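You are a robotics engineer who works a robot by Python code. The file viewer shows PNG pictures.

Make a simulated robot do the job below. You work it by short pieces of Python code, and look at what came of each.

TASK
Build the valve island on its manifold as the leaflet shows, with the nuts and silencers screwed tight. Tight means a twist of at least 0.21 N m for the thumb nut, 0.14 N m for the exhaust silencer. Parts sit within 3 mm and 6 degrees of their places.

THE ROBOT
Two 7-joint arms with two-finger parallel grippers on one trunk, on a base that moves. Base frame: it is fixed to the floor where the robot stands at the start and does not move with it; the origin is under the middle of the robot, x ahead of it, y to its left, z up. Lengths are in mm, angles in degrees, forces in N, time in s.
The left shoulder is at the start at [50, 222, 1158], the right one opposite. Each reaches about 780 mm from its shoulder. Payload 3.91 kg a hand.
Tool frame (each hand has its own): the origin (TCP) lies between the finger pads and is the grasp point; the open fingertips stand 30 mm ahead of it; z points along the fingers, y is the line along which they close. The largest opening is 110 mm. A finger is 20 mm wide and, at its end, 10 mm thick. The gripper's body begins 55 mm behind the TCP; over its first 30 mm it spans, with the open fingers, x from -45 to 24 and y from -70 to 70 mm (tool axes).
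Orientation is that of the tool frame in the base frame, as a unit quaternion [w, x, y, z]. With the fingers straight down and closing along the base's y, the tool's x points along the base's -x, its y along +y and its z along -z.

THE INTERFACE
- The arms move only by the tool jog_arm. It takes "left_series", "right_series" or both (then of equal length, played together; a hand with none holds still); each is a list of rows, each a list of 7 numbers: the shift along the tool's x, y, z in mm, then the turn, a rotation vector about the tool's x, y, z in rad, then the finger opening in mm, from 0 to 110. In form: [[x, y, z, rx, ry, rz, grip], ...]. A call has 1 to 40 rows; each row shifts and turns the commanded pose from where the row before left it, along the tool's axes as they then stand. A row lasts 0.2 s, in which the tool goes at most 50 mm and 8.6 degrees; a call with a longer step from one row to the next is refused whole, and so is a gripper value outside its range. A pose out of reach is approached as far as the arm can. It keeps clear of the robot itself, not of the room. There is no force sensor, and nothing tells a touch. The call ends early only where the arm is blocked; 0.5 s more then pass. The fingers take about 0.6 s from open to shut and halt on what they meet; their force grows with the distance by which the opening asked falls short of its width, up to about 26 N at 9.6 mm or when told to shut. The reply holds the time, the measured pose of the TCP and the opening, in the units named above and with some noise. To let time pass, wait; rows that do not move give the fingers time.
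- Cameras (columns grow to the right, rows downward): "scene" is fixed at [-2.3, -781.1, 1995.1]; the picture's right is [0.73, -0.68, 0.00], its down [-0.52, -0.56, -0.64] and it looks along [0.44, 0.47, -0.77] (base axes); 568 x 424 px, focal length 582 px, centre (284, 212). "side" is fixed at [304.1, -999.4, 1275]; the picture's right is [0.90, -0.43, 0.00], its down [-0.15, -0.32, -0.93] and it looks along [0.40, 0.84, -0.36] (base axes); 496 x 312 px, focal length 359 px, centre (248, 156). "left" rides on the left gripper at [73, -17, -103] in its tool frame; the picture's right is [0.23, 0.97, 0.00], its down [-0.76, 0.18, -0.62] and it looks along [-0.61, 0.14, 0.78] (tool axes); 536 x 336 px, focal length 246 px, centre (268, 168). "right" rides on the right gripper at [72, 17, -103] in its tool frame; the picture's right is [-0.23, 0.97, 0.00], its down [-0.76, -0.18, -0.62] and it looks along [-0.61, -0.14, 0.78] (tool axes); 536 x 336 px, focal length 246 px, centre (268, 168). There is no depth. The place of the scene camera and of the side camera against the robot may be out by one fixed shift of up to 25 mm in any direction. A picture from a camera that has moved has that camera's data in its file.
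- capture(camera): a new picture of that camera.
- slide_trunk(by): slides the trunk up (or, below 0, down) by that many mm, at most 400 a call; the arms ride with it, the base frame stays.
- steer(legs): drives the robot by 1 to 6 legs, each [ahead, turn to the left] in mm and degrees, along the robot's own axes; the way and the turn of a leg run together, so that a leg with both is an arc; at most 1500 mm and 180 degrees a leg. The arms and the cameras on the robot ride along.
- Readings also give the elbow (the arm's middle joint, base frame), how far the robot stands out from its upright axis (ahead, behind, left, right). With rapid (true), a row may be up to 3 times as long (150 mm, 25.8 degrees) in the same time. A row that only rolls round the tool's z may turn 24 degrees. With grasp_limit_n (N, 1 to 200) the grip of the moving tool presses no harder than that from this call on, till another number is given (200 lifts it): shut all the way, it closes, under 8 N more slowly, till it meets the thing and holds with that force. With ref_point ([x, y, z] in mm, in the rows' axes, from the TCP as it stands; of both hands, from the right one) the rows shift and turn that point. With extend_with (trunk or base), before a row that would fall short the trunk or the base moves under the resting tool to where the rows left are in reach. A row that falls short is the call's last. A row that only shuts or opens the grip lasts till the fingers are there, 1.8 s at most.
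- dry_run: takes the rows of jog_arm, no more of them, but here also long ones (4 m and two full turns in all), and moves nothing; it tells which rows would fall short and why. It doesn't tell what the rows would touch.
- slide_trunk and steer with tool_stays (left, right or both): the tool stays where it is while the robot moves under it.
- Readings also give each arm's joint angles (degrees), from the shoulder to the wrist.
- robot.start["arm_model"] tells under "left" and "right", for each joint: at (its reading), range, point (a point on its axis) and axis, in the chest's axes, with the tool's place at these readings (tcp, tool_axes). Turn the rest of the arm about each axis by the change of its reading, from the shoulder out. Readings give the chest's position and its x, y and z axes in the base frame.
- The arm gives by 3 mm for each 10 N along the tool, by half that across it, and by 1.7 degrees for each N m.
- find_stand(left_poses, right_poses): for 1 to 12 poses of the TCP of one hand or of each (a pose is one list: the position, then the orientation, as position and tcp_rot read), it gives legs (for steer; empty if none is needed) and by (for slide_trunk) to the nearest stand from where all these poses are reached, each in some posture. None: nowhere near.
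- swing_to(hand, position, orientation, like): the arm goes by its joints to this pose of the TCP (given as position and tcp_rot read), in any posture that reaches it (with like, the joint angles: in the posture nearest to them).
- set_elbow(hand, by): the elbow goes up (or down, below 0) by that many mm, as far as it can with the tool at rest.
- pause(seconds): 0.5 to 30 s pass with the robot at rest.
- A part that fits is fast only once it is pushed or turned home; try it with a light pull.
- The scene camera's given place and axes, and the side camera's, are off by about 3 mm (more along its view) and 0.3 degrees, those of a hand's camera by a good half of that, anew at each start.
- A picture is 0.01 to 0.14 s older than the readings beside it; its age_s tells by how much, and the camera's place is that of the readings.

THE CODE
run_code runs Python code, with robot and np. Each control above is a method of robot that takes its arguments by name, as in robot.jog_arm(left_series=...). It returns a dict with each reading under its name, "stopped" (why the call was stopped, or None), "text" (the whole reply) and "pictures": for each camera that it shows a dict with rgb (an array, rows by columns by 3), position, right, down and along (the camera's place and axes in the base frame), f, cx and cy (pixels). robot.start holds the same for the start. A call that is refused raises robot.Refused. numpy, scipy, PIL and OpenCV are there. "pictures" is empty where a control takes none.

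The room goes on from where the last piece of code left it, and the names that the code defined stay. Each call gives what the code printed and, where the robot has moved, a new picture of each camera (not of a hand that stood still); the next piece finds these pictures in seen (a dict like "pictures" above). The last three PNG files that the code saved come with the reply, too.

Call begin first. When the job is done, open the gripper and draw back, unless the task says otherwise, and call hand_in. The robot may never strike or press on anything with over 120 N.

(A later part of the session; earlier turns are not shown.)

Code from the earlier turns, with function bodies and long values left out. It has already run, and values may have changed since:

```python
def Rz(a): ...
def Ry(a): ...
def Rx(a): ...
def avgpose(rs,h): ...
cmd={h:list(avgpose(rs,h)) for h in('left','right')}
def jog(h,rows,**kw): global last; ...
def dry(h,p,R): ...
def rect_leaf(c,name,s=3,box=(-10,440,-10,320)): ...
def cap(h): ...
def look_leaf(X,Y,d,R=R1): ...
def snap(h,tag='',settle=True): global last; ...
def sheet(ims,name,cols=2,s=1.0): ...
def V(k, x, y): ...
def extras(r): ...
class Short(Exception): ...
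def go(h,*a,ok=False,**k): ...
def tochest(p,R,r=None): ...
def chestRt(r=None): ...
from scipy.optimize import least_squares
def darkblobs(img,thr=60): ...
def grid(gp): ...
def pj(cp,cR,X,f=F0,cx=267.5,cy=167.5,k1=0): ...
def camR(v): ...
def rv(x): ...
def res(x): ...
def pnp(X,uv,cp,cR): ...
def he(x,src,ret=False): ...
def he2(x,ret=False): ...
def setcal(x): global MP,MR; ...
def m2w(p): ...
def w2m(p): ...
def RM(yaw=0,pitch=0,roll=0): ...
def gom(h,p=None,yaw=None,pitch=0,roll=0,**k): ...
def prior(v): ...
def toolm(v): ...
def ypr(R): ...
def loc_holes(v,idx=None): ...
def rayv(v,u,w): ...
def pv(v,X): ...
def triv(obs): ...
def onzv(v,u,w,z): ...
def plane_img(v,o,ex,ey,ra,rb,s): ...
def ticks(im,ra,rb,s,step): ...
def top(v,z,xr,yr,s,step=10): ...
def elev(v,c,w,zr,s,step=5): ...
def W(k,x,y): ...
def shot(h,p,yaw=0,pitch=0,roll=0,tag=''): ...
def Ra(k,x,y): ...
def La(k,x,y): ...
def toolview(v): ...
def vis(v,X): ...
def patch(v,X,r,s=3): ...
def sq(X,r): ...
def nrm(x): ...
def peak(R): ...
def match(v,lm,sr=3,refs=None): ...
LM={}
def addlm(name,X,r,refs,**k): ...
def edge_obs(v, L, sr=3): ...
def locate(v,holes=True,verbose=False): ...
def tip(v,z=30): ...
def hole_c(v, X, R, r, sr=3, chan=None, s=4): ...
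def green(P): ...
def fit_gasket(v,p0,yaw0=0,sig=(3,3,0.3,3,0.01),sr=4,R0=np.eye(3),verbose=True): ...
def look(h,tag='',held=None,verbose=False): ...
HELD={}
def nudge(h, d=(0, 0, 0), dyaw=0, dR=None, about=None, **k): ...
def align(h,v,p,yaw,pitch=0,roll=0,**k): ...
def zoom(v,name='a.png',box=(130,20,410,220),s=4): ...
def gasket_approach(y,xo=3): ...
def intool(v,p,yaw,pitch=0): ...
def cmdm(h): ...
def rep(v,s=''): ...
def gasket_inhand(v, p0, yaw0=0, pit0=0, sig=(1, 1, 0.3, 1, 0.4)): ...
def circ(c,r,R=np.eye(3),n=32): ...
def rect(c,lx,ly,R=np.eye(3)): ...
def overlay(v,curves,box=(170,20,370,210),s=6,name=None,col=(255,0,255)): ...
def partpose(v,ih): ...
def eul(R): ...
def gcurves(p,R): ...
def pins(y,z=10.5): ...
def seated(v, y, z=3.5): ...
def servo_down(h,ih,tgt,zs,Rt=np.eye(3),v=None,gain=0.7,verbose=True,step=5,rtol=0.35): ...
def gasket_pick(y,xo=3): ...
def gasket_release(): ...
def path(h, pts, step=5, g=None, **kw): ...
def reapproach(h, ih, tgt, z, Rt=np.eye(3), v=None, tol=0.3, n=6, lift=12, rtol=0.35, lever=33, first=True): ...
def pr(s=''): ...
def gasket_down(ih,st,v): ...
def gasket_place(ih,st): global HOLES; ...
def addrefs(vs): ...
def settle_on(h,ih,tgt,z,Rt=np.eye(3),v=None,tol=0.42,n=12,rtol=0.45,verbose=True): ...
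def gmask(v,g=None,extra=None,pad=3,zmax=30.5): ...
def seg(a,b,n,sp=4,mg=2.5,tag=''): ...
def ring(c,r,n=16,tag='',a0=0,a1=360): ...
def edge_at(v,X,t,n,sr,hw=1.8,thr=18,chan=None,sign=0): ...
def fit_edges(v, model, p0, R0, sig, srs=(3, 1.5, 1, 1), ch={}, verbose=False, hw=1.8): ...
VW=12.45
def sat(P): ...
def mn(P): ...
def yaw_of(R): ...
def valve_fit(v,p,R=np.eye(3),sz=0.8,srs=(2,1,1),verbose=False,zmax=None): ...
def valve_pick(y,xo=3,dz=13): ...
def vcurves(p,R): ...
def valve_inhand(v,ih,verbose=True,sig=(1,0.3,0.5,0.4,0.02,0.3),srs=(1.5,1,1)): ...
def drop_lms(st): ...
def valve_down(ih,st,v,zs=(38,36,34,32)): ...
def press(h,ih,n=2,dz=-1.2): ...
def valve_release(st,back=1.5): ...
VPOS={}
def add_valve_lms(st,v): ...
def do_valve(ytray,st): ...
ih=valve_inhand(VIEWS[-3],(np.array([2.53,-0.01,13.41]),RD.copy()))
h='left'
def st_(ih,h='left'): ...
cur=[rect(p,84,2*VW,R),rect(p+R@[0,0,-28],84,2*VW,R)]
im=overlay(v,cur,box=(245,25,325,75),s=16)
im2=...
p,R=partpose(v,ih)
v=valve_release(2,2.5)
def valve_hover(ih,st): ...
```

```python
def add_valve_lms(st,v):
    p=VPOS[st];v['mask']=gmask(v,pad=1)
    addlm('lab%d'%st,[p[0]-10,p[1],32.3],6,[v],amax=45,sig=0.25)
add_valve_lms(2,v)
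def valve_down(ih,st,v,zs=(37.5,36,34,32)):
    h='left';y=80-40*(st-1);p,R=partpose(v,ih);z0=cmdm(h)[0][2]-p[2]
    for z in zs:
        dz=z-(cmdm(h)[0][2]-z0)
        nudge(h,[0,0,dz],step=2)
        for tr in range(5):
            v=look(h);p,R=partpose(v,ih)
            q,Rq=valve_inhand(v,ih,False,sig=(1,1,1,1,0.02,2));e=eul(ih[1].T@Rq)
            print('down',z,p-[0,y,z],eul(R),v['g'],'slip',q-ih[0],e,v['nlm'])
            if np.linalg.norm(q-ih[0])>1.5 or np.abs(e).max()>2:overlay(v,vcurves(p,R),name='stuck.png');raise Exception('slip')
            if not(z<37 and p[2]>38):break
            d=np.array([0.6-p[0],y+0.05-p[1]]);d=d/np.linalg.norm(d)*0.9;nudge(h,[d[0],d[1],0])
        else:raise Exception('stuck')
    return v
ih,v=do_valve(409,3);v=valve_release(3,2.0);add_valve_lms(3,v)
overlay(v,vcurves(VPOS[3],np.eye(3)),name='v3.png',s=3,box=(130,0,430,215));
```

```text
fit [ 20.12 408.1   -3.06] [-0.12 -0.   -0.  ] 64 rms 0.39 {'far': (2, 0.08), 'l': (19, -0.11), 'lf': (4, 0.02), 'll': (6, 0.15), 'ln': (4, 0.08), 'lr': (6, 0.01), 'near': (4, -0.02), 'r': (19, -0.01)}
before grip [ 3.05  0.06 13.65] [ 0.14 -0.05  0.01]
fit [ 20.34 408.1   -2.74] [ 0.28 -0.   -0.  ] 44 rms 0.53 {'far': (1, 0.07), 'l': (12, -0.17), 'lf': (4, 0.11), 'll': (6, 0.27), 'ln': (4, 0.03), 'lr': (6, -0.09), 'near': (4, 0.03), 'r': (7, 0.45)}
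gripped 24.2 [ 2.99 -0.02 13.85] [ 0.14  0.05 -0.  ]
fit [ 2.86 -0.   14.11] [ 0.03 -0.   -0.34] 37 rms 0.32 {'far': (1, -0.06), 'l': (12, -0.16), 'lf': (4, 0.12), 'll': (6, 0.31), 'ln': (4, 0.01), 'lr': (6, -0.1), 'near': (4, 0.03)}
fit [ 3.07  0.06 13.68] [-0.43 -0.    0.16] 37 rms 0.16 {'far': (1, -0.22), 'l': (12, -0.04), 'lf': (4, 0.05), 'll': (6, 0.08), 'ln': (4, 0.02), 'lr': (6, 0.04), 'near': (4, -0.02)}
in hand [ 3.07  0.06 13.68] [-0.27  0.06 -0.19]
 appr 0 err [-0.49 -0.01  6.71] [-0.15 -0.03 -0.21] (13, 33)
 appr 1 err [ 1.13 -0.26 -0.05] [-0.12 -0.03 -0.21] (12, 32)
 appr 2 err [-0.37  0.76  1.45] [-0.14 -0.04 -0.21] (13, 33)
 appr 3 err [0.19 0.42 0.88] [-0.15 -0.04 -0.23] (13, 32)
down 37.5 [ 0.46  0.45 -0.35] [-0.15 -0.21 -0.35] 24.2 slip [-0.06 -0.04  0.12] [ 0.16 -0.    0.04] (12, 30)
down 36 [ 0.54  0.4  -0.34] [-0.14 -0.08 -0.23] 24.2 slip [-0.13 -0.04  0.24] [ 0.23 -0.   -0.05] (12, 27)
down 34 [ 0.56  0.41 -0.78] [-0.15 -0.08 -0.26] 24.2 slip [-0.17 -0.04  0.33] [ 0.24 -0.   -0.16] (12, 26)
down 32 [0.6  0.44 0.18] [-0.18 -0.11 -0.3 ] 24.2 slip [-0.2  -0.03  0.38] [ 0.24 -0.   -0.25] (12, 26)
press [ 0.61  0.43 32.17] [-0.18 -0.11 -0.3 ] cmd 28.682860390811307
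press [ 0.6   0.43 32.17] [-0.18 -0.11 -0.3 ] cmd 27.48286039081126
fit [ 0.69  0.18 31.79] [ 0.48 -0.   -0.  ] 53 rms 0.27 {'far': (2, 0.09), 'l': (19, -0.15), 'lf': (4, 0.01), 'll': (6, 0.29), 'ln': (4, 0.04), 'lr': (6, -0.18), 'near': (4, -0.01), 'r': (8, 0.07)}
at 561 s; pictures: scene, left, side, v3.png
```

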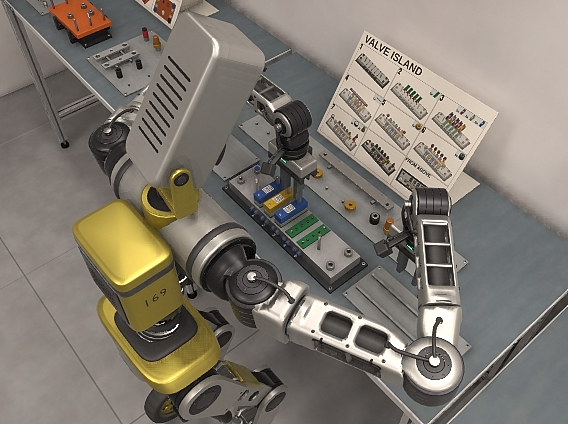

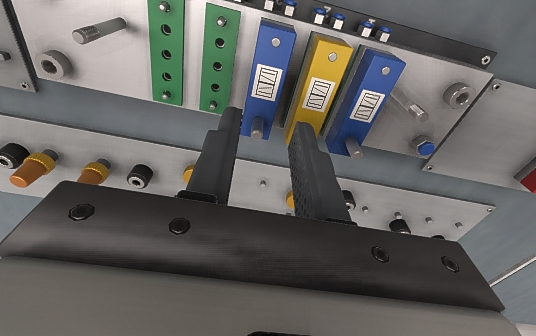

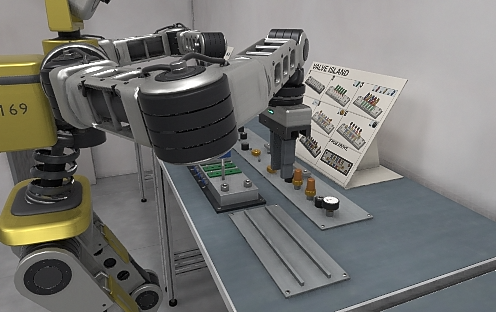

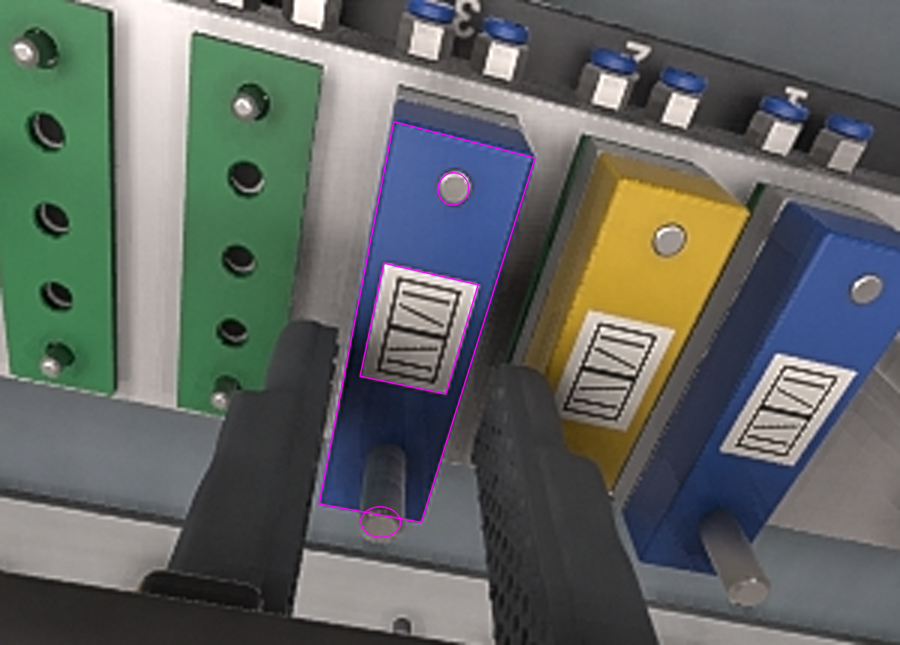

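```python
ih,v=do_valve(356.6,4);v=valve_release(4,2.0);add_valve_lms(4,v)
overlay(v,vcurves(VPOS[4],np.eye(3)),name='v4.png',s=3,box=(130,0,430,215));
```

```text
fit [ 20.85 357.    -3.62] [ 0.16 -0.   -0.  ] 64 rms 0.18 {'far': (2, 0.04), 'l': (19, -0.07), 'lf': (4, 0.05), 'll': (6, 0.2), 'ln': (4, 0.0), 'lr': (6, -0.04), 'near': (4, 0.02), 'r': (19, -0.02)}
before grip [ 3.21 -0.02 13.51] [-0.21 -0.1   0.  ]
fit [ 19.93 355.51  -2.44] [-0.07 -0.    0.  ] 44 rms 0.39 {'far': (1, -0.31), 'l': (12, -0.1), 'lf': (4, -0.03), 'll': (6, 0.28), 'ln': (4, -0.03), 'lr': (6, -0.27), 'near': (4, -0.0), 'r': (7, 0.29)}
gripped 24.5 [ 3.21 -0.21 13.46] [ 0.14  0.04 -0.  ]
fit [ 3.11 -0.03 13.75] [-0.26 -0.    0.01] 37 rms 0.19 {'far': (1, -0.15), 'l': (12, -0.1), 'lf': (4, 0.05), 'll': (6, 0.15), 'ln': (4, -0.04), 'lr': (6, -0.06), 'near': (4, 0.05)}
fit [ 3.06  0.01 13.79] [-0.09 -0.    0.03] 37 rms 0.12 {'far': (1, -0.11), 'l': (12, -0.05), 'lf': (4, 0.03), 'll': (6, 0.11), 'ln': (4, -0.02), 'lr': (6, -0.02), 'near': (4, 0.02)}
in hand [ 3.06  0.01 13.79] [-0.21  0.04  0.03]
 appr 0 err [0.26 2.54 7.43] [-0.07 -0.03 -0.05] (12, 32)
 appr 1 err [ 0.22  0.03 -0.02] [-0.06 -0.04 -0.03] (12, 29)
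down 37.5 [ 0.49 -0.34 -0.3 ] [-0.07 -0.03 -0.1 ] 24.5 slip [-0.19  0.03  0.33] [ 0.1  -0.   -0.12] (12, 25)
down 36 [ 0.54 -0.39 -0.2 ] [-0.06 -0.04 -0.04] 24.5 slip [-0.17  0.02  0.3 ] [ 0.11 -0.   -0.1 ] (12, 25)
down 34 [ 0.36 -0.36 -0.57] [-0.07  0.09 -0.15] 24.5 slip [-0.25  0.05  0.41] [ 0.11 -0.   -0.16] (12, 26)
down 32 [ 0.35 -0.33  0.31] [-0.09 -0.04 -0.13] 24.5 slip [-0.22  0.03  0.37] [ 0.13 -0.   -0.19] (12, 25)
press [  0.36 -40.31  32.32] [-0.08 -0.06 -0.11] cmd 29.393827853272672
press [  0.36 -40.31  32.32] [-0.08 -0.06 -0.11] cmd 28.193827853272627
fit [  0.57 -40.34  31.67] [ 0.43 -0.    0.  ] 56 rms 0.25 {'far': (2, 0.05), 'l': (19, -0.08), 'lf': (4, -0.01), 'll': (6, 0.27), 'ln': (4, 0.03), 'lr': (6, -0.21), 'near': (4, -0.01), 'r': (11, 0.06)}
at 590 s; pictures: scene, left, side, v4.png
```

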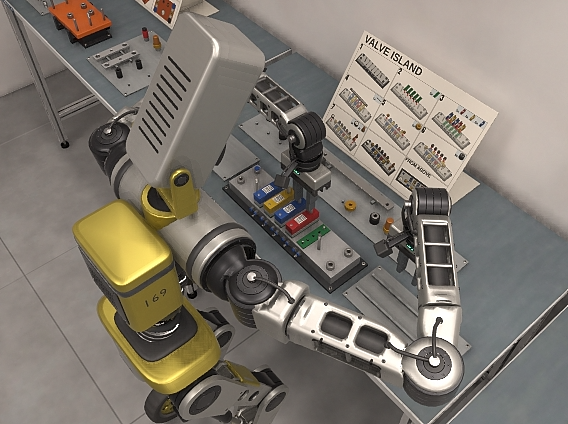

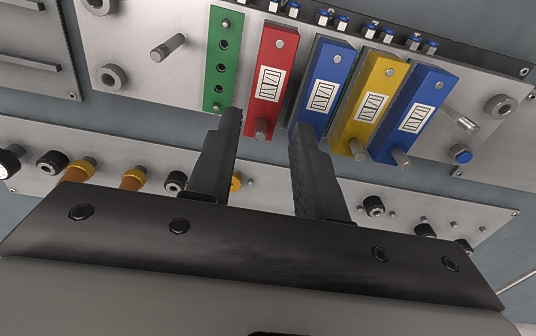

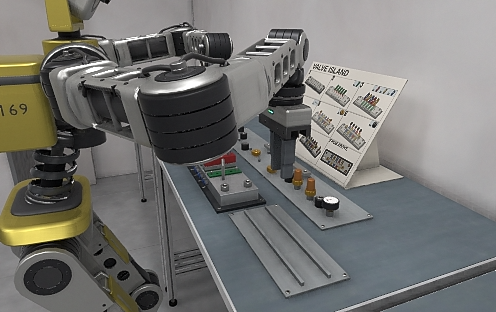

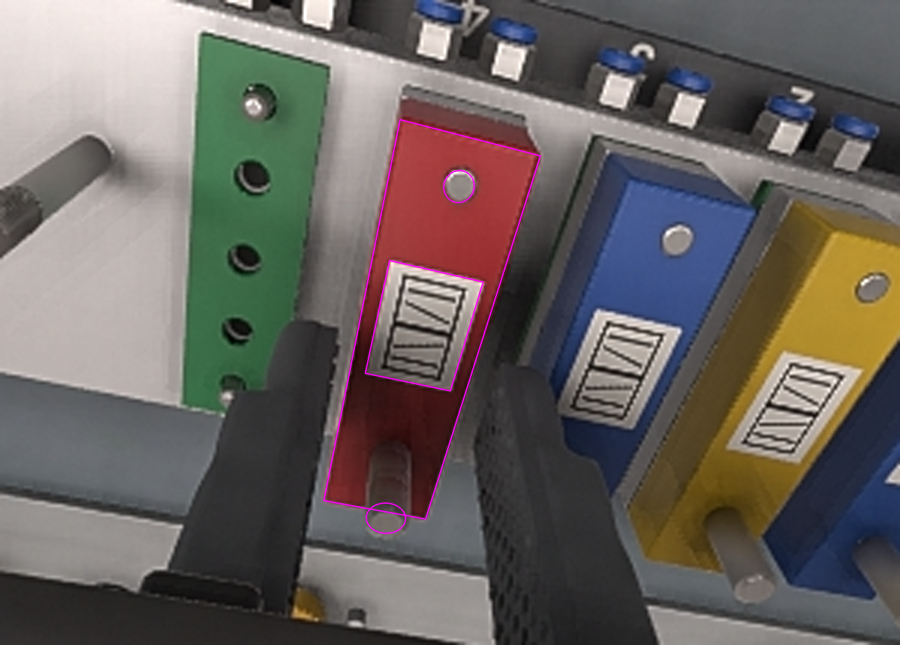

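```python
dry('left',m2w([23,461,110]),RM())
ih,v=do_valve(461.3,5);v=valve_release(5,2.0);add_valve_lms(5,v)
overlay(v,vcurves(VPOS[5],np.eye(3)),name='v5.png',s=3,box=(130,0,430,215));
```

```text
every row is in reach
fit [ 19.76 459.25  -2.68] [ 0.09 -0.   -0.  ] 64 rms 0.18 {'far': (2, 0.13), 'l': (19, -0.09), 'lf': (4, -0.09), 'll': (6, 0.13), 'ln': (4, -0.1), 'lr': (6, -0.13), 'near': (4, 0.04), 'r': (19, 0.02)}
before grip [ 2.35 -0.31 13.83] [-0.19 -0.16 -0.13]
fit [ 19.8  460.01  -1.68] [ 0.15 -0.    0.  ] 44 rms 0.37 {'far': (1, -0.19), 'l': (12, -0.06), 'lf': (4, -0.07), 'll': (6, 0.22), 'ln': (4, -0.12), 'lr': (6, -0.28), 'near': (4, 0.02), 'r': (7, 0.16)}
gripped 24.2 [ 2.41 -0.21 13.6 ] [0.35 0.17 0.13]
fit [ 2.24 -0.03 13.99] [-0.07 -0.   -0.05] 36 rms 0.31 {'far': (1, -0.1), 'l': (11, -0.15), 'lf': (4, 0.03), 'll': (6, 0.13), 'ln': (4, -0.13), 'lr': (6, -0.13), 'near': (4, 0.09)}
fit [ 2.2  -0.05 14.08] [-0.16 -0.   -0.05] 37 rms 0.30 {'far': (1, -0.19), 'l': (12, -0.2), 'lf': (4, 0.07), 'll': (6, 0.15), 'ln': (4, -0.15), 'lr': (6, -0.13), 'near': (4, 0.11)}
in hand [ 2.2  -0.05 14.08] [0.12 0.17 0.02]
 appr 0 err [-0.06  2.52  5.72] [ 0.21  0.1  -0.11] (11, 25)
 appr 1 err [-0.6  -1.26  0.31] [ 0.26  0.07 -0.15] (10, 24)
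 appr 2 err [-0.06  1.09  0.57] [ 0.2   0.08 -0.22] (9, 25)
 appr 3 err [ 0.34 -0.18  0.49] [ 0.21  0.09 -0.2 ] (9, 24)
down 37.5 [ 0.47  0.36 -0.64] [ 0.22  0.08 -0.21] 24.2 slip [-0.16  0.04  0.22] [-0.39 -0.   -0.4 ] (8, 21)
down 36 [ 0.49  0.32 -0.59] [ 0.26  0.12 -0.18] 24.2 slip [-0.18  0.05  0.25] [-0.4  -0.   -0.48] (9, 21)
down 34 [ 0.32  0.43 -0.46] [ 0.22 -0.12 -0.32] 24.2 slip [-0.14  0.03  0.19] [-0.34 -0.   -0.3 ] (8, 20)
down 32 [0.37 0.45 0.1 ] [ 0.21 -0.   -0.16] 24.2 slip [-0.09  0.03  0.15] [-0.25 -0.    0.06] (7, 20)
press [  0.25 -79.94  32.13] [ 0.26  0.16 -0.17] cmd 30.17969167780459
press [  0.26 -79.86  32.11] [ 0.21  0.02 -0.14] cmd 28.979691677804546
fit [  0.2  -80.03  32.02] [ 0.17 -0.    0.  ] 54 rms 0.35 {'far': (2, -0.11), 'l': (19, -0.1), 'lf': (4, -0.01), 'll': (6, 0.22), 'ln': (4, -0.12), 'lr': (6, -0.23), 'near': (4, 0.05), 'r': (9, 0.19)}
at 624 s; pictures: scene, left, side, v5.png
```

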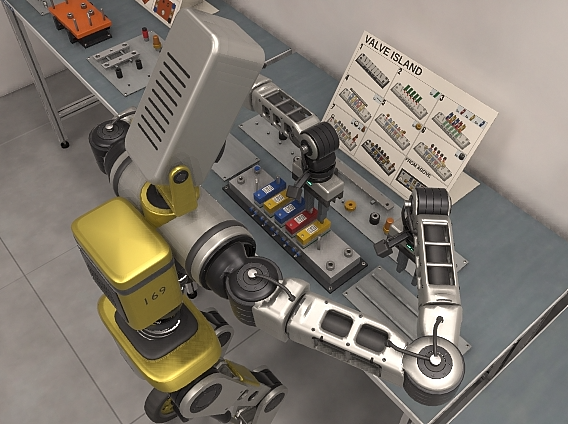

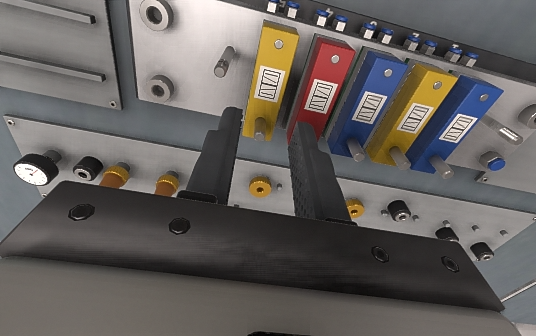

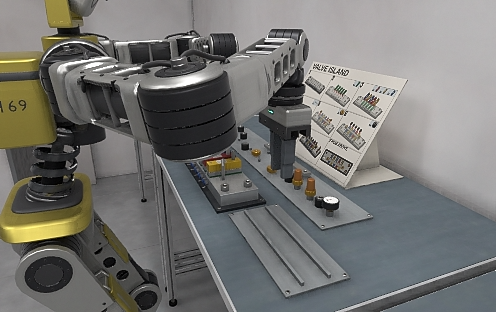

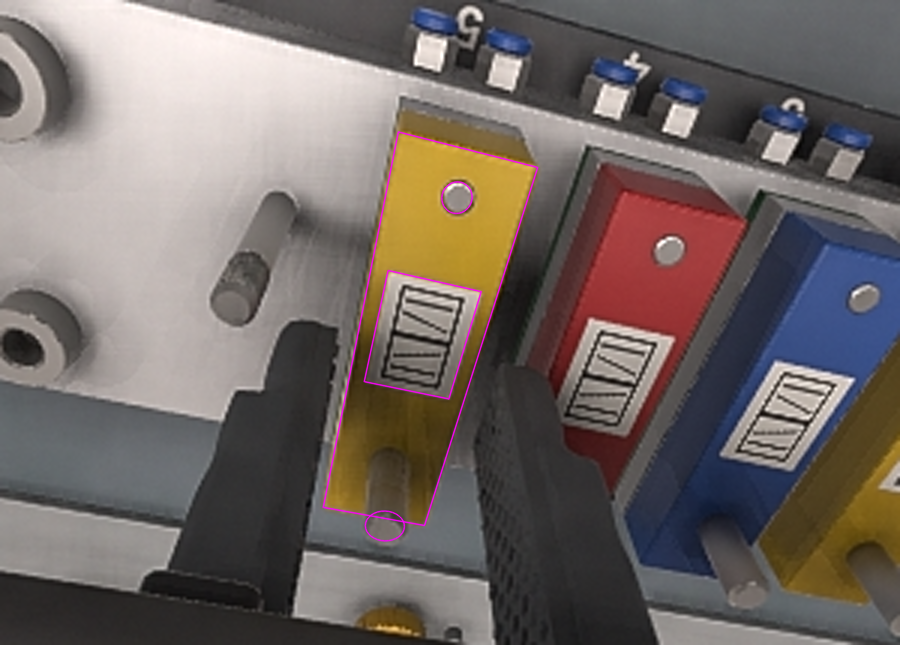

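```python
ks=[]
gom('left',[0,0,125],0,g=0,quiet=True)
for p in([-5,0,115],[-5,90,110],[-5,-90,110]):
    gom('left',p,0,quiet=True);ks.append(look('left','key',verbose=True))
addrefs(ks);KV=ks
gom('left',[90,0,130],0,quiet=True);vb0=look('left',verbose=True)
gom('left',[150,0,110],0,g=110,quiet=True);vb1=look('left',verbose=True)
gom('left',[200,-60,60],0,quiet=True);vb2=look('left',verbose=True)
gom('left',[200,95,60],0,quiet=True);vb3=look('left',verbose=True)
sheet([top(vb2,-14,(190,240),(-135,-65),10,5),top(vb3,-14,(190,240),(65,135),10,5),ticks(plane_img(vb0,[204,0,0],[0,1,0],[0,0,1],(135,65),(0,-40),10),(135,65),(0,-40),10,5),ticks(plane_img(vb1,[204,0,0],[0,1,0],[0,0,1],(-65,-135),(0,-40),10),(-65,-135),(0,-40),10,5)],'bar.png')
sheet([top(KV[1],54,(-30,0),(100,130),15,5),top(KV[2],54,(-30,0),(-130,-100),15,5),elev(KV[0],[-14,114],12,(25,60),15),elev(KV[0],[-14,-114],12,(25,60),15)],'stud.png',4)
```

```text
loc (15, 33) [-0.45  0.05  1.05  0.24 -0.38  0.03] {'s_gfl': 0.18, 's_mnl': 0.3, 's_vnr': 0.05, 's_vfr': 0.16, 's_pnl': 0.23, 'portFR': 0.07, 'portG': 0.1, 'plug': 0.22, 'fit0': 0.08, 'fit1': 0.03, 'lab1': 0.3, 'lab2': 0.41, 'lab3': 0.23, 'lab4': 0.21, 'lab5': 1.13}
loc (12, 14) [-0.47 -0.06 -0.05  0.38 -0.88  0.19] {'s_mnl': 0.02, 's_vnr': 0.11, 's_vfr': 0.2, 's_pnl': 0.04, 'p1': 0.51, 'p2': 0.19, 'portG': 0.08, 'plug': 0.03, 'lab1': 0.36, 'lab2': 0.31, 'lab3': 0.44, 'lab4': 0.29}
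loc (16, 35) [-0.45 -0.21 -0.18 -0.01 -0.23 -0.12] {'s_gfl': 0.09, 's_vfr': 0.1, 's_pnr': 0.19, 'portNR': 0.18, 'portFR': 0.25, 'plug': 0.31, 'fit0': 0.05, 'fit1': 0.12, 'fit2': 0.21, 'fit3': 0.22, 'fit4': 0.71, 'lab1': 0.11, 'lab2': 0.08, 'lab3': 0.14, 'lab4': 0.08, 'lab5': 0.22}
loc (5, 19) [-0.78 -0.66  0.86  0.18 -0.35  0.04] {'s_vfr': 0.8, 'p1': 0.17, 'p5': 0.47, 'p6': 0.37, 'p7': 0.2}
loc (1, 0) [ 0.21  0.49  0.76  0.47 -0.13 -0.03] {'p6': 0.09}
loc (0, 0) [0. 0. 0. 0. 0. 0.] {}
loc (0, 0) [0. 0. 0. 0. 0. 0.] {}
at 637 s; pictures: scene, left, side, bar.png, stud.png
```

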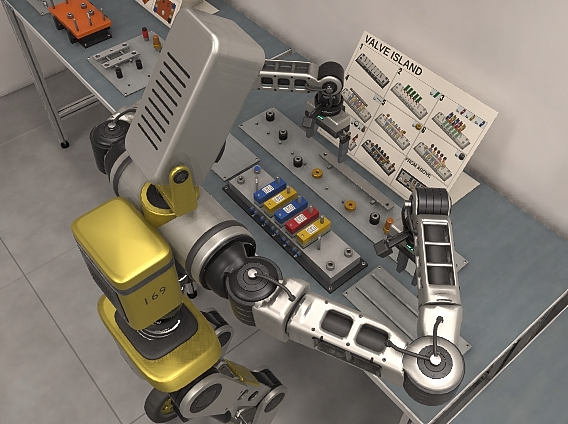

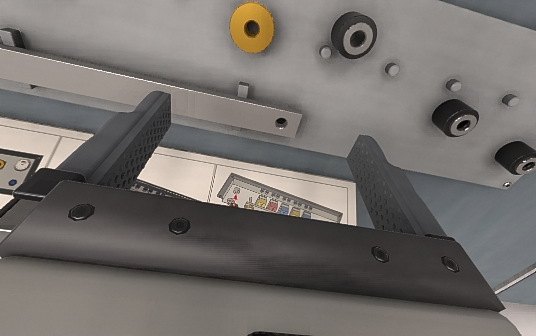

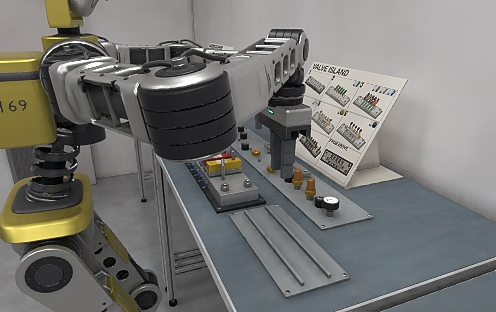

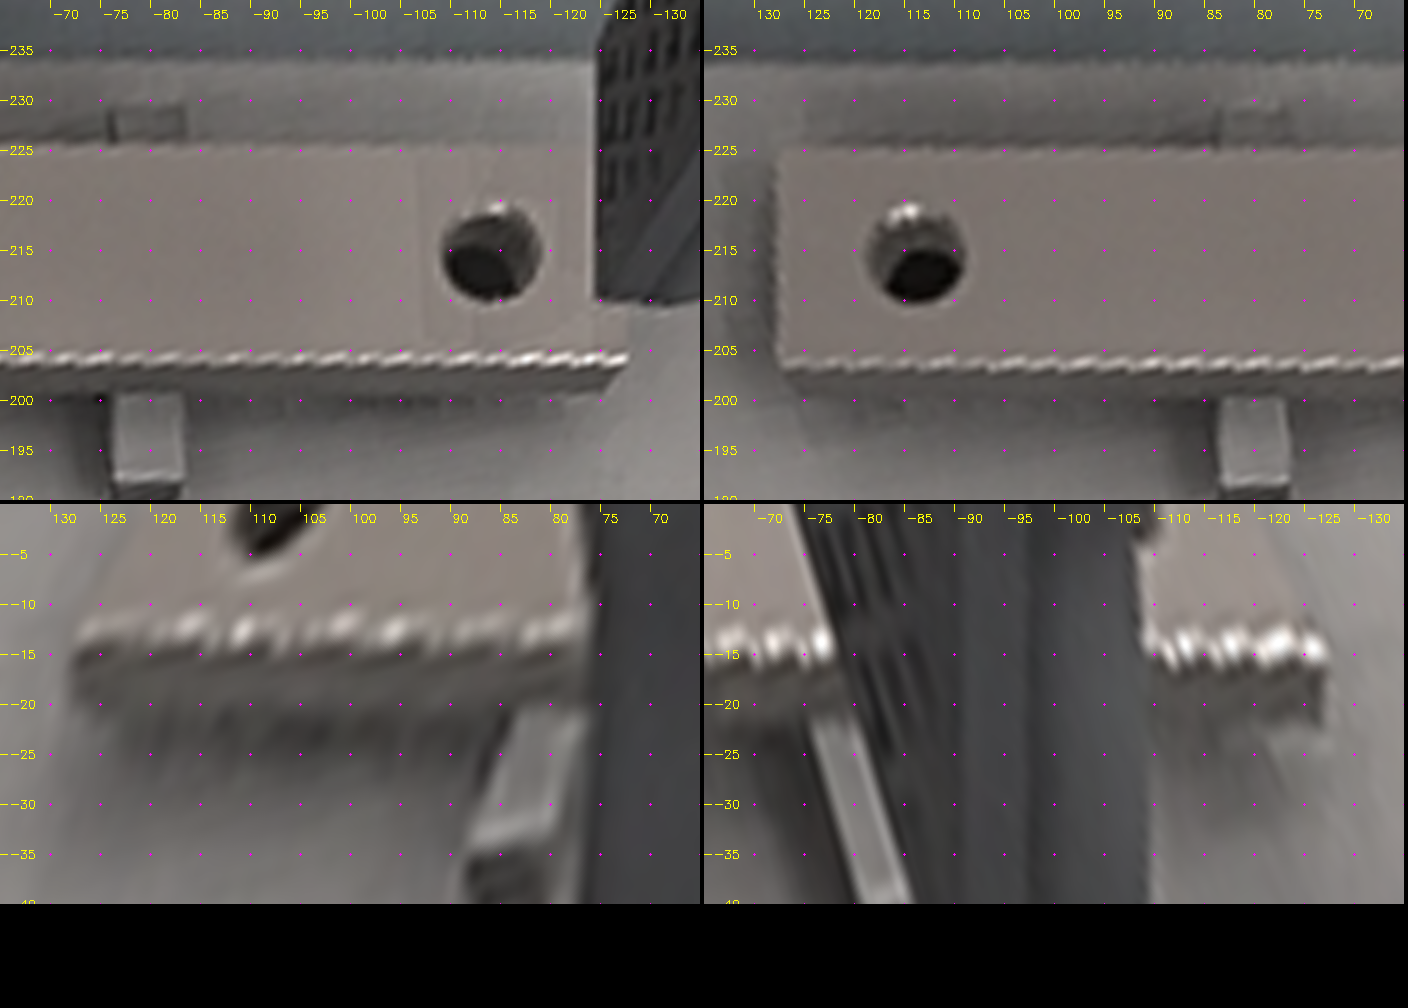

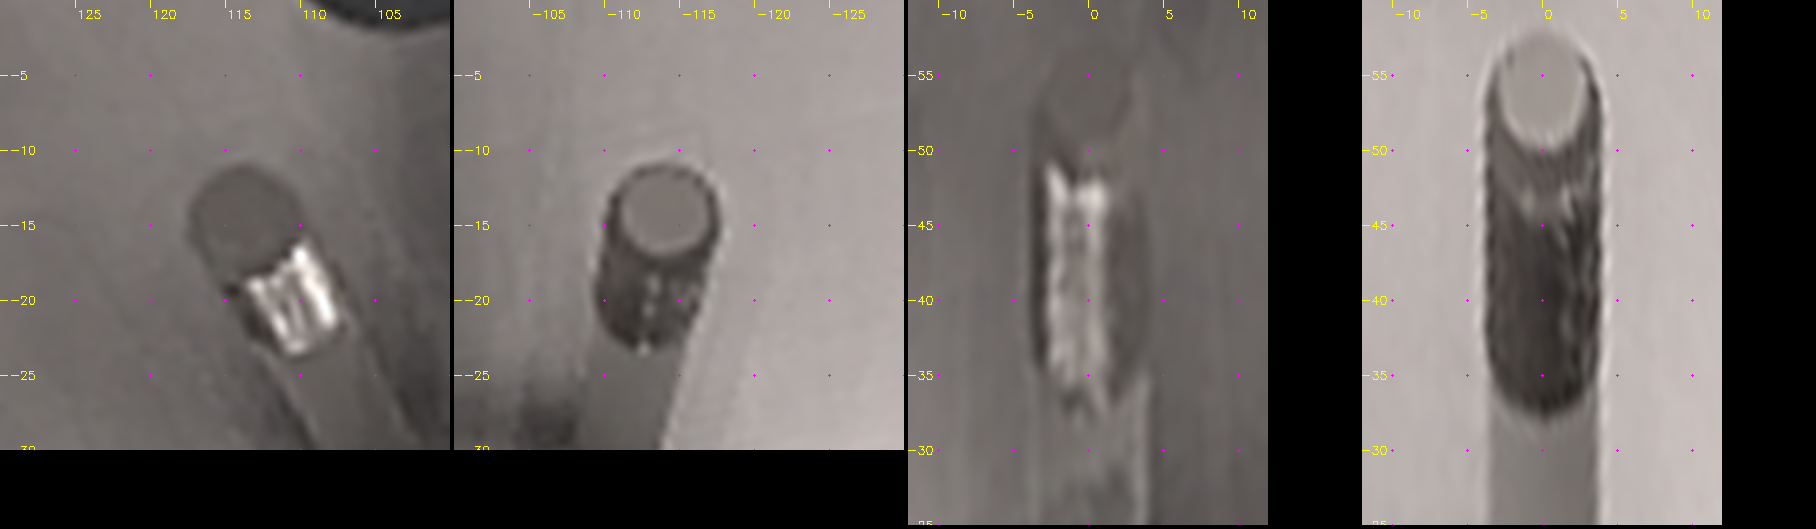

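```python
h='left'
gom(h,[200,0,110],0,g=44,quiet=True)
gom(h,[214.5,0,85],90)
va=look(h,verbose=True)
gom(h,[214.5,0,35],90)
vb=look(h,verbose=True)
sheet([top(va,-14,(130,260),(-60,140),6),top(vb,-14,(130,260),(-60,140),6)],'bar.png',1)
print(toolm(va)[0],toolm(vb)[0],ypr(toolm(vb)[1]))
```

```text
left at [ 821.8 -150.2  981.5] err [0.9 4.7 0.5] rot err [-0.08  0.08  0.21] grip 44.0 q [88.9, 3.6, -85.8, 50.8, -93.4, 92.6, -43.8]
loc (0, 15) [-1.88 -0.   -0.41 -0.2  -0.39  0.06] {}
left at [ 820.5 -149.4  931.4] err [-0.4  5.5  0.4] rot err [ 0.09  0.24 -0.03] grip 44.0 q [84.2, 3.4, -87.8, 50.2, -95.4, 87.8, -44.3]
loc (0, 7) [-0.33  0.    0.46  0.04  0.16  0.03] {}
[212.96   4.64  84.79] [213.18   4.79  35.72] [89.99  0.19 -0.02]
at 643 s; pictures: scene, left, side, bar.png
```

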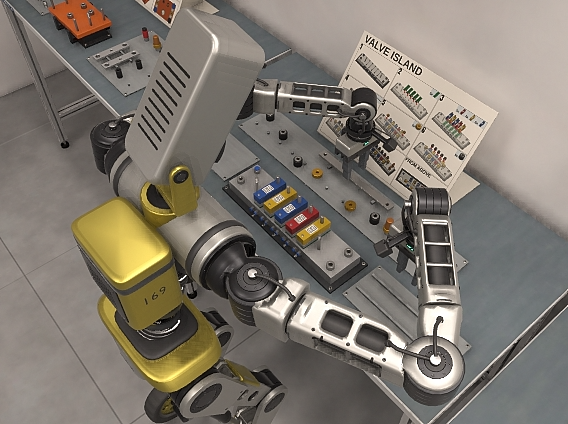

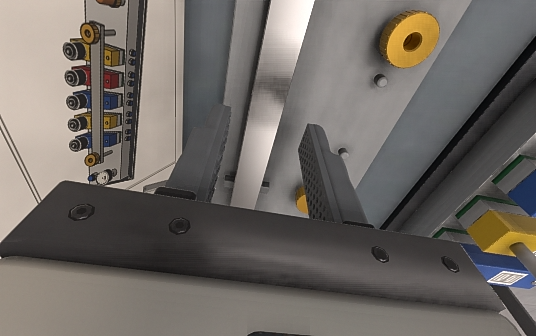

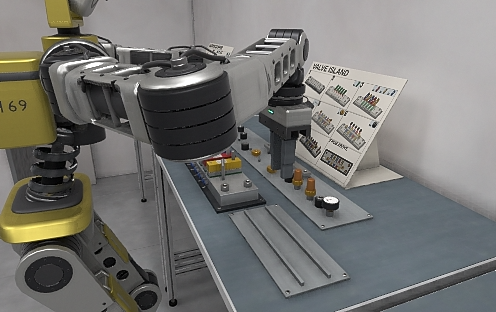

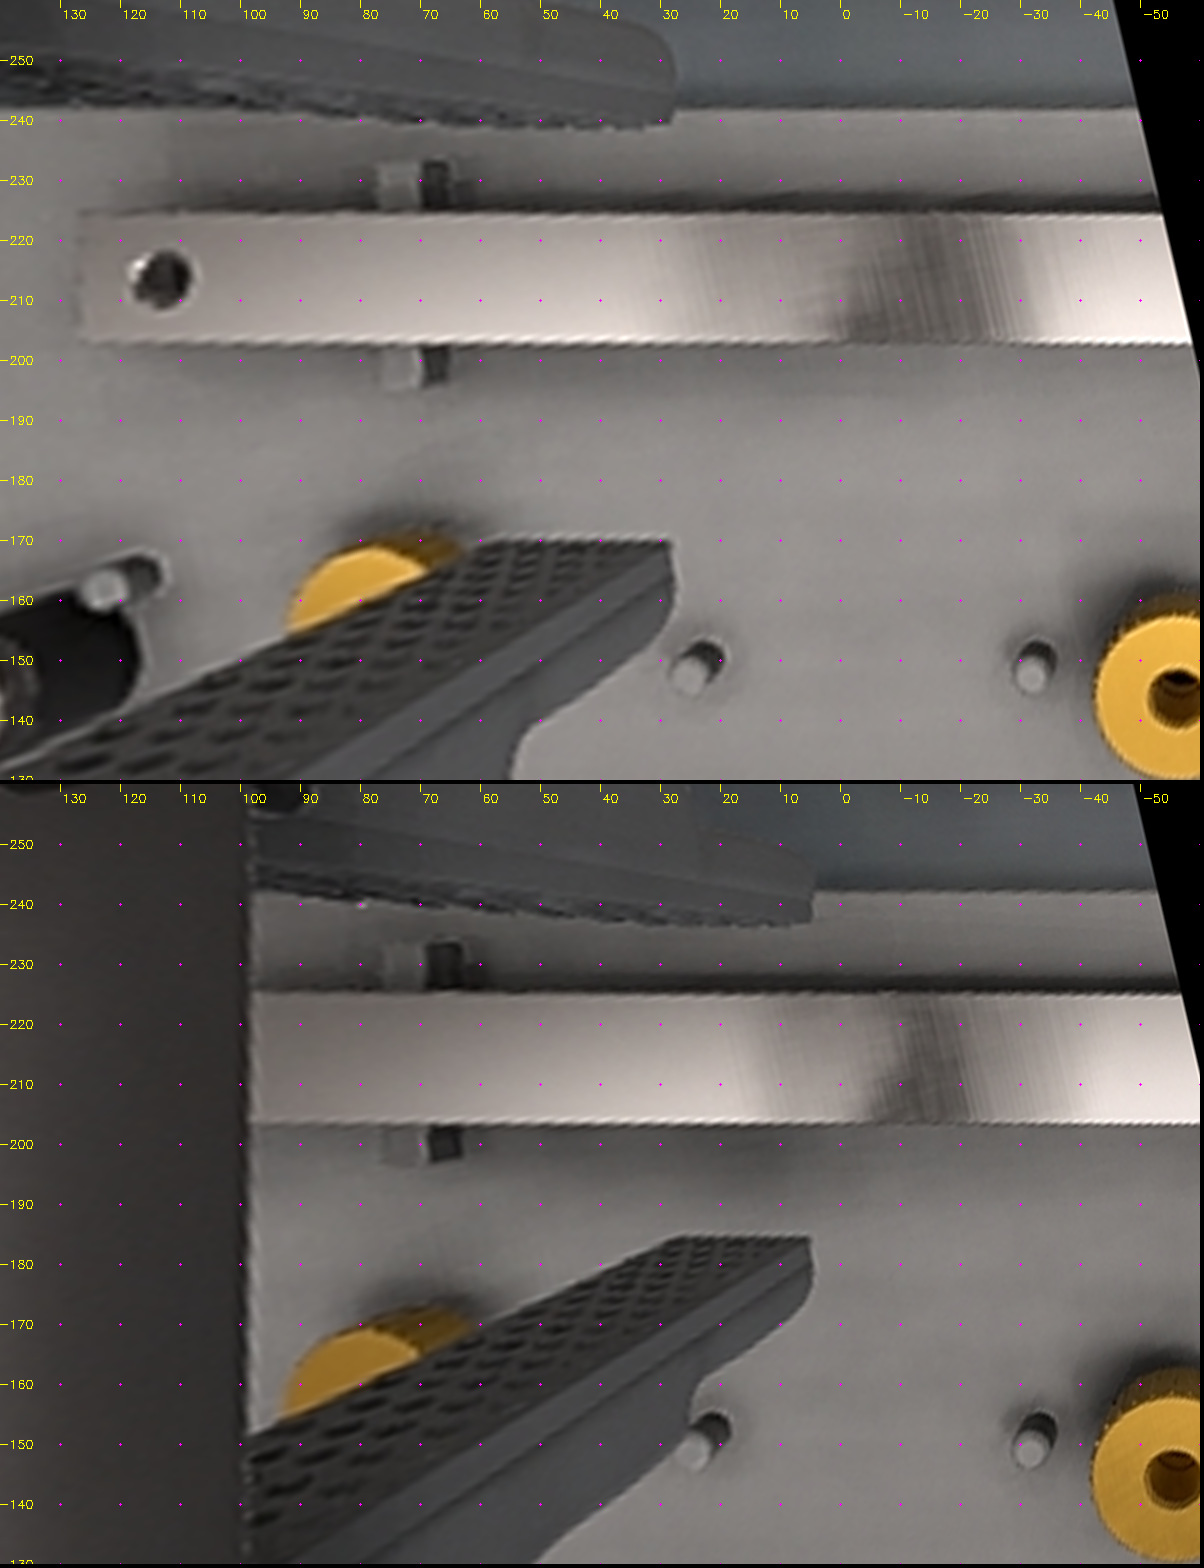

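```python
def resync(h,v):
    pt,Rt=toolm(v);cmd[h][0]=cmd[h][0]+(m2w(pt)-v['cp'])
resync(h,vb)
BAR=seg([11,-128,0],[11,128,0],[1,0,0],tag='f')+seg([-11,-128,0],[-11,128,0],[-1,0,0],tag='n')
def bar_fit(v,p,zmax=30,verbose=True):
    v['mask']=gmask(v,pad=1,zmax=zmax);p,R,n=fit_edges(v,BAR,p,np.eye(3),(2,0.001,0.05,1,0.001,0.001),srs=(2,1,1),verbose=verbose);return p,R
bp,bR=bar_fit(vb,[214.5,0,-14])
pt,Rt=toolm(vb);nudge(h,[bp[0]-pt[0],-5.3,-15],step=8);v=look(h);print(toolm(v)[0],w2m(v['p']));bp,bR=bar_fit(v,[214.5,0,-14])
pt,Rt=toolm(v);nudge(h,[bp[0]-pt[0],0,9.8-pt[2]],step=5);v=look(h);print(toolm(v)[0],w2m(v['p']),ypr(toolm(v)[1]));bp,bR=bar_fit(v,[214.5,0,-14],24)
def gray(P):return P.mean(-1)
sheet([top(vb,-14,(120,175),(-75,45),8),top(v,-14,(120,175),(-75,45),8)],'bar.png',1)
```

```text
fit [214.32   0.   -14.05] [-0.02 -0.   -0.  ] 68 rms 0.36 {'f': (33, -0.24), 'n': (35, -0.2)}
[214.84   0.44  20.86] [214.76   0.58  20.26]
fit [213.77   0.   -16.88] [-0.05  0.   -0.  ] 63 rms 0.22 {'f': (31, -0.01), 'n': (32, 0.01)}
[213.47  -0.25   9.28] [213.63  -0.69   8.96] [90.04  0.23 -0.01]
fit [214.43  -0.   -16.06] [-0.02  0.   -0.  ] 57 rms 0.21 {'f': (28, -0.02), 'n': (29, 0.01)}
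at 646 s; pictures: scene, left, side, bar.png
```

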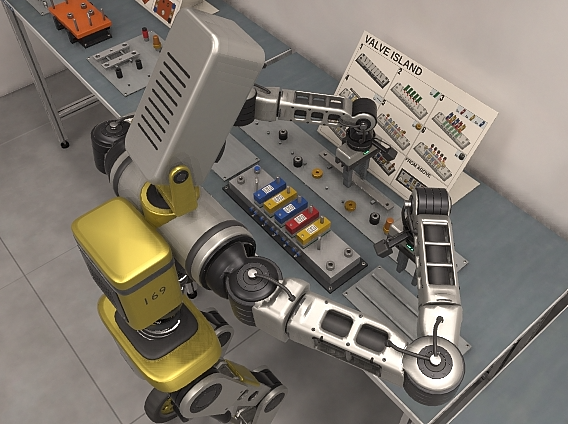

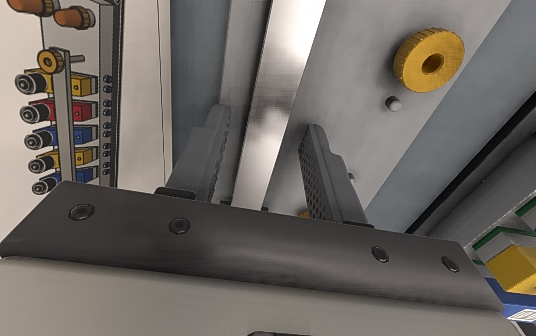

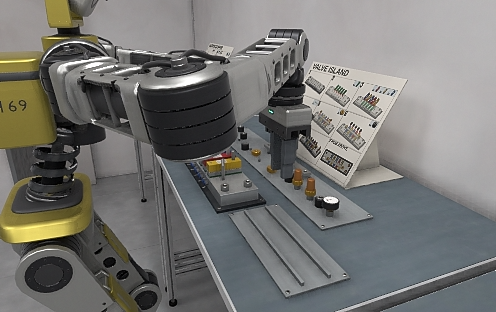

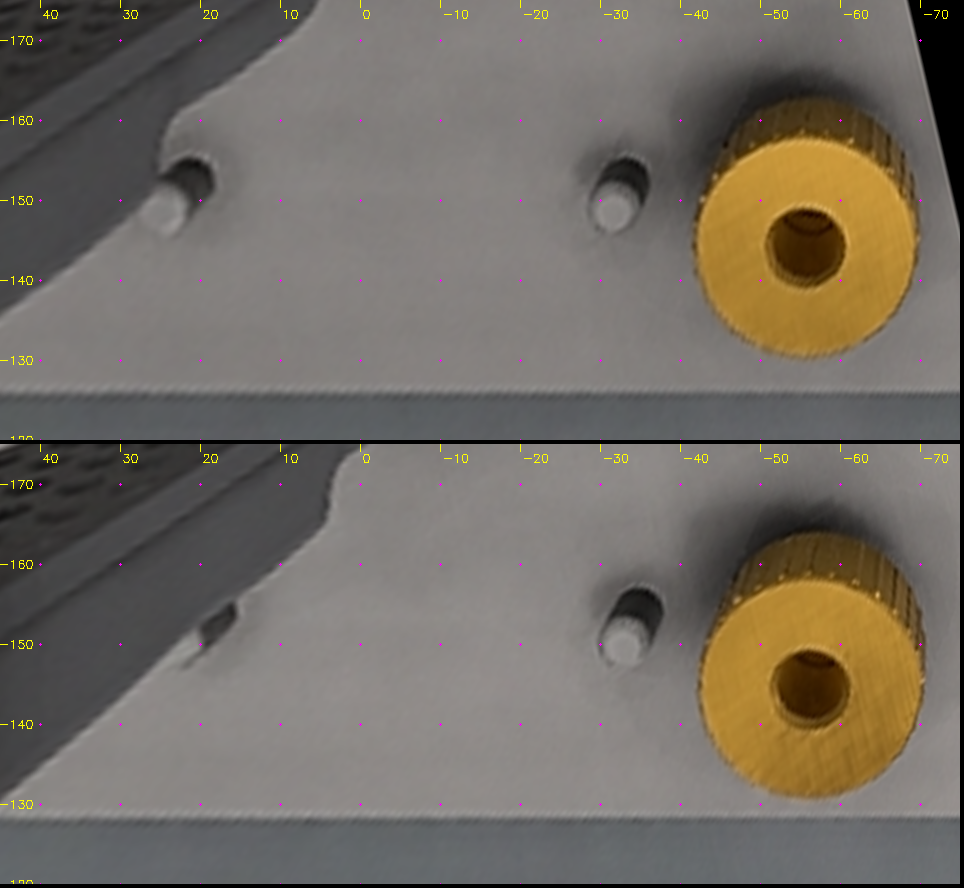

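```python
def robust_ls(f,x0,npri,c=1.5):
    # robust on the data terms only; the last npri residuals are firm priors
    def g(x,k):
        r=f(x);d=r[:-npri]
        d=np.sign(d)*np.sqrt(2*(np.sqrt(1+d*d)-1)) if k==0 else np.sign(d)*c*np.sqrt(np.log1p((d/c)**2))
        return np.r_[d,r[-npri:]]
    s=least_squares(g,x0,args=(0,));s=least_squares(g,s.x,args=(1,));s.fun=f(s.x);return s
def fit_edges(v,model,p0,R0,sig,srs=(3,1.5,1,1),ch={},verbose=False,hw=1.8):
    x=np.zeros(6);p0=np.array(p0,float);sig=np.array(sig,float)
    def pose(x):return p0+x[:3],R0@Rz(x[3])@Rx(x[4])@Ry(x[5])
    for sr in srs:
        p,R=pose(x);A=[];T=[];U=[];tg=[];offs=[]
        for a,t,n,tag in model:
            X=p+R@a
            if not vis(v,[X+R@n*0.8,X-R@n*0.8,X+R@t*hw,X-R@t*hw]):continue
            o=edge_at(v,X,R@t,R@n,sr,hw=hw,**ch.get(tag,ch.get('*',{})))
            if o is None:continue
            A.append(a);T.append(t);U.append(pv(v,X+R@n*o));tg.append(tag);offs.append(o)
        if len(A)<5:return None
        A,T,U=map(np.array,(A,T,U))
        def f(x):
            p,R=pose(x);a=pv(v,p+A@R.T);t=pv(v,p+(A+0.3*T)@R.T)-a;t/=np.linalg.norm(t,axis=1)[:,None]
            return np.r_[((U-a)[:,0]*t[:,1]-(U-a)[:,1]*t[:,0])/0.3,x/sig]
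        s=robust_ls(f,x,6);x=s.x
    p,R=pose(x);tg=np.array(tg);offs=np.array(offs)
    if verbose:print('fit',p,x[3:],len(A),'rms %.2f'%(np.sqrt(np.mean(s.fun[:-6]**2))*0.3),{str(k):(int((tg==k).sum()),float(np.round(np.median(offs[tg==k]),2))) for k in sorted(set(tg))})
    return p,R,len(A)
BAR=seg([10.8,-128,0],[10.8,128,0],[1,0,0],tag='f')+seg([-10.8,-128,0],[-10.8,128,0],[-1,0,0],tag='n')
nudge(h,[1,0,0]);go(h,g=0,quiet=True);vg=look(h);print(vg['g'],toolm(vg)[0],ypr(toolm(vg)[1]));bp,bR=bar_fit(vg,[214.5,0,-14],23.5)
pt,Rt=toolm(vg);ihb=(Rt.T@(bp-pt),Rt.T@bR);print(ihb[0])
def bar_inhand(v,ih,sig=(0.001,1,0.05,1,0.05,0.001)):
    w=toolview(v);w['mask']=gmask(v,pad=1,zmax=ih[0][2])
    p,R,n=fit_edges(w,BAR,ih[0],ih[1],sig,srs=(1.5,1,1),verbose=True);return p,R
HELD[h]=[((-60,70),(-12,12),(22,33))]
nudge(h,[0,0,12],step=4);v=look(h);bar_inhand(v,ihb)
nudge(h,[0,0,35],step=10);v=look(h);bar_inhand(v,ihb);print(v['g'])
sheet([vg['rgb'][:220,130:400],v['rgb'][:220,130:400]],'bar.png',2,3)
```

```text
21.3 [214.17  -0.34   9.26] [89.98  0.21 -0.1 ]
fit [214.38   0.   -14.  ] [-0.1  0.  -0. ] 33 rms 0.29 {'f': (12, -0.04), 'n': (21, -0.01)}
[-0.3  -0.29 23.26]
fit [-0.3  -0.28 23.27] [-0.01  0.01 -0.  ] 34 rms 0.39 {'f': (12, -0.0), 'n': (22, 0.0)}
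fit [-0.3  -0.26 23.28] [-0.16  0.01 -0.  ] 34 rms 0.45 {'f': (12, -0.11), 'n': (22, -0.06)}
21.3
at 651 s; pictures: scene, left, side, bar.png
```

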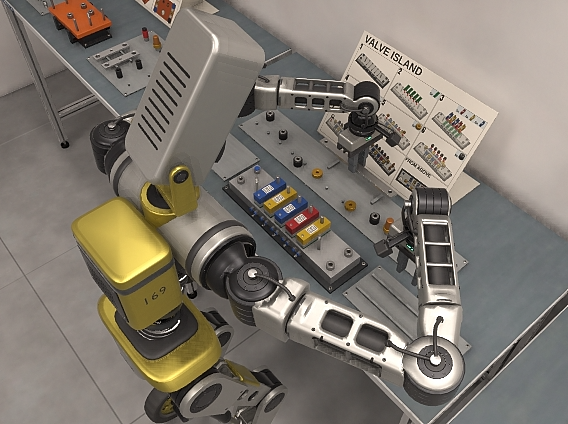

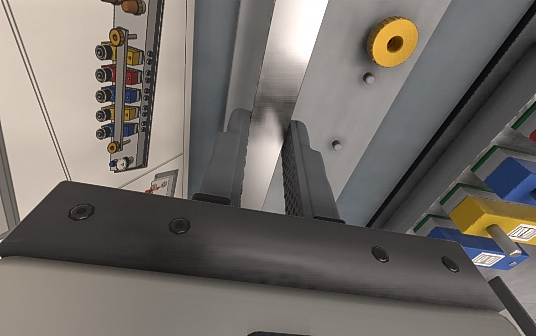

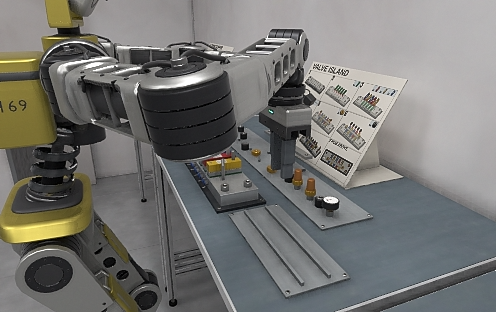

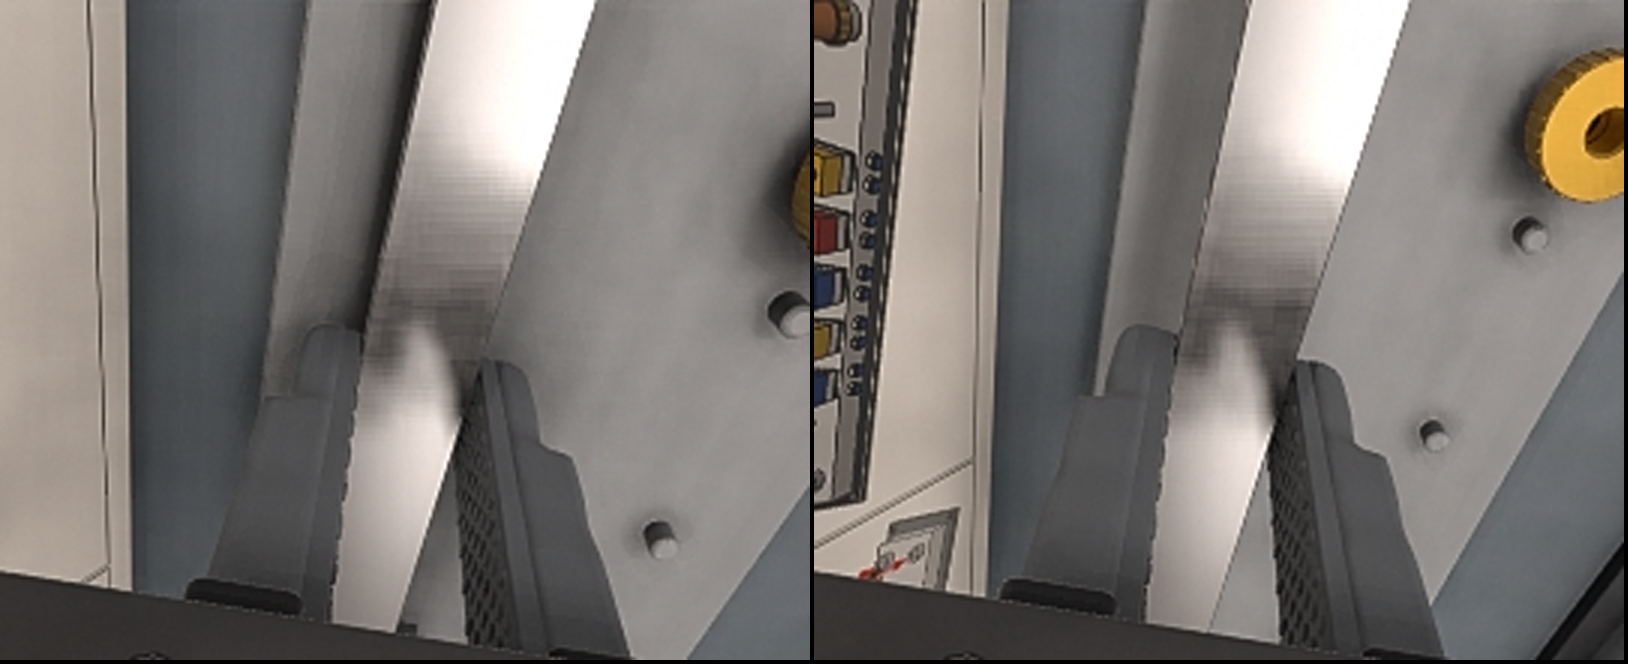

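```python
gom(h,[214.5,0,120],90,quiet=True,step=15)
gom(h,[-14,0,120],90,step=20)
gom(h,[-14,0,95],90,quiet=True,step=8)
vl=look(h,verbose=True);print(partpose(vl,ihb)[0],eul(partpose(vl,ihb)[1]))
gom('right',[10,-260,125],0,g=0)
gom('right',[0,-205,100],0)
vr=look('right',verbose=True)
sheet([vl['rgb'][:230],vr['rgb'][:230]],'bar.png',1,2.6)
```

```text
left at [ 592.1 -139.3 1016.5] err [-0.7  1.8  0.5] rot err [-0.08 -0.08  0.13] grip 21.3 q [90.3, 20.9, -81.9, 115.9, -86.3, 97.2, 4.2]
loc (0, 7) [-2.37 -0.   -0.24 -0.06  0.27  0.28] {}
[-16.42   0.93  70.66] [ 0.03 -0.17 -0.17]
right at [ 598.1 -402.7 1018.7] err [-3.  -0.6 -2.3] rot err [-0.11  0.   -0.33] grip 0.5 q [93.7, 64.4, -84.4, 126.4, -83.4, 96.3, -116.1]
right at [ 592.3 -345.8  992.4] err [-2.1  0.8 -3.6] rot err [-0.11  0.   -0.33] grip 0.5 q [94.0, 54.5, -89.1, 128.3, -85.6, 91.9, -104.7]
loc (5, 12) [ 0.17  0.35 -0.05 -0.08  0.   -0.1 ] {'s_mnr': 0.18, 's_gnl': 0.12, 's_pnr': 0.06, 'portNR': 0.41, 'portFR': 0.19}
at 659 s; pictures: scene, right, left, side, bar.png
```

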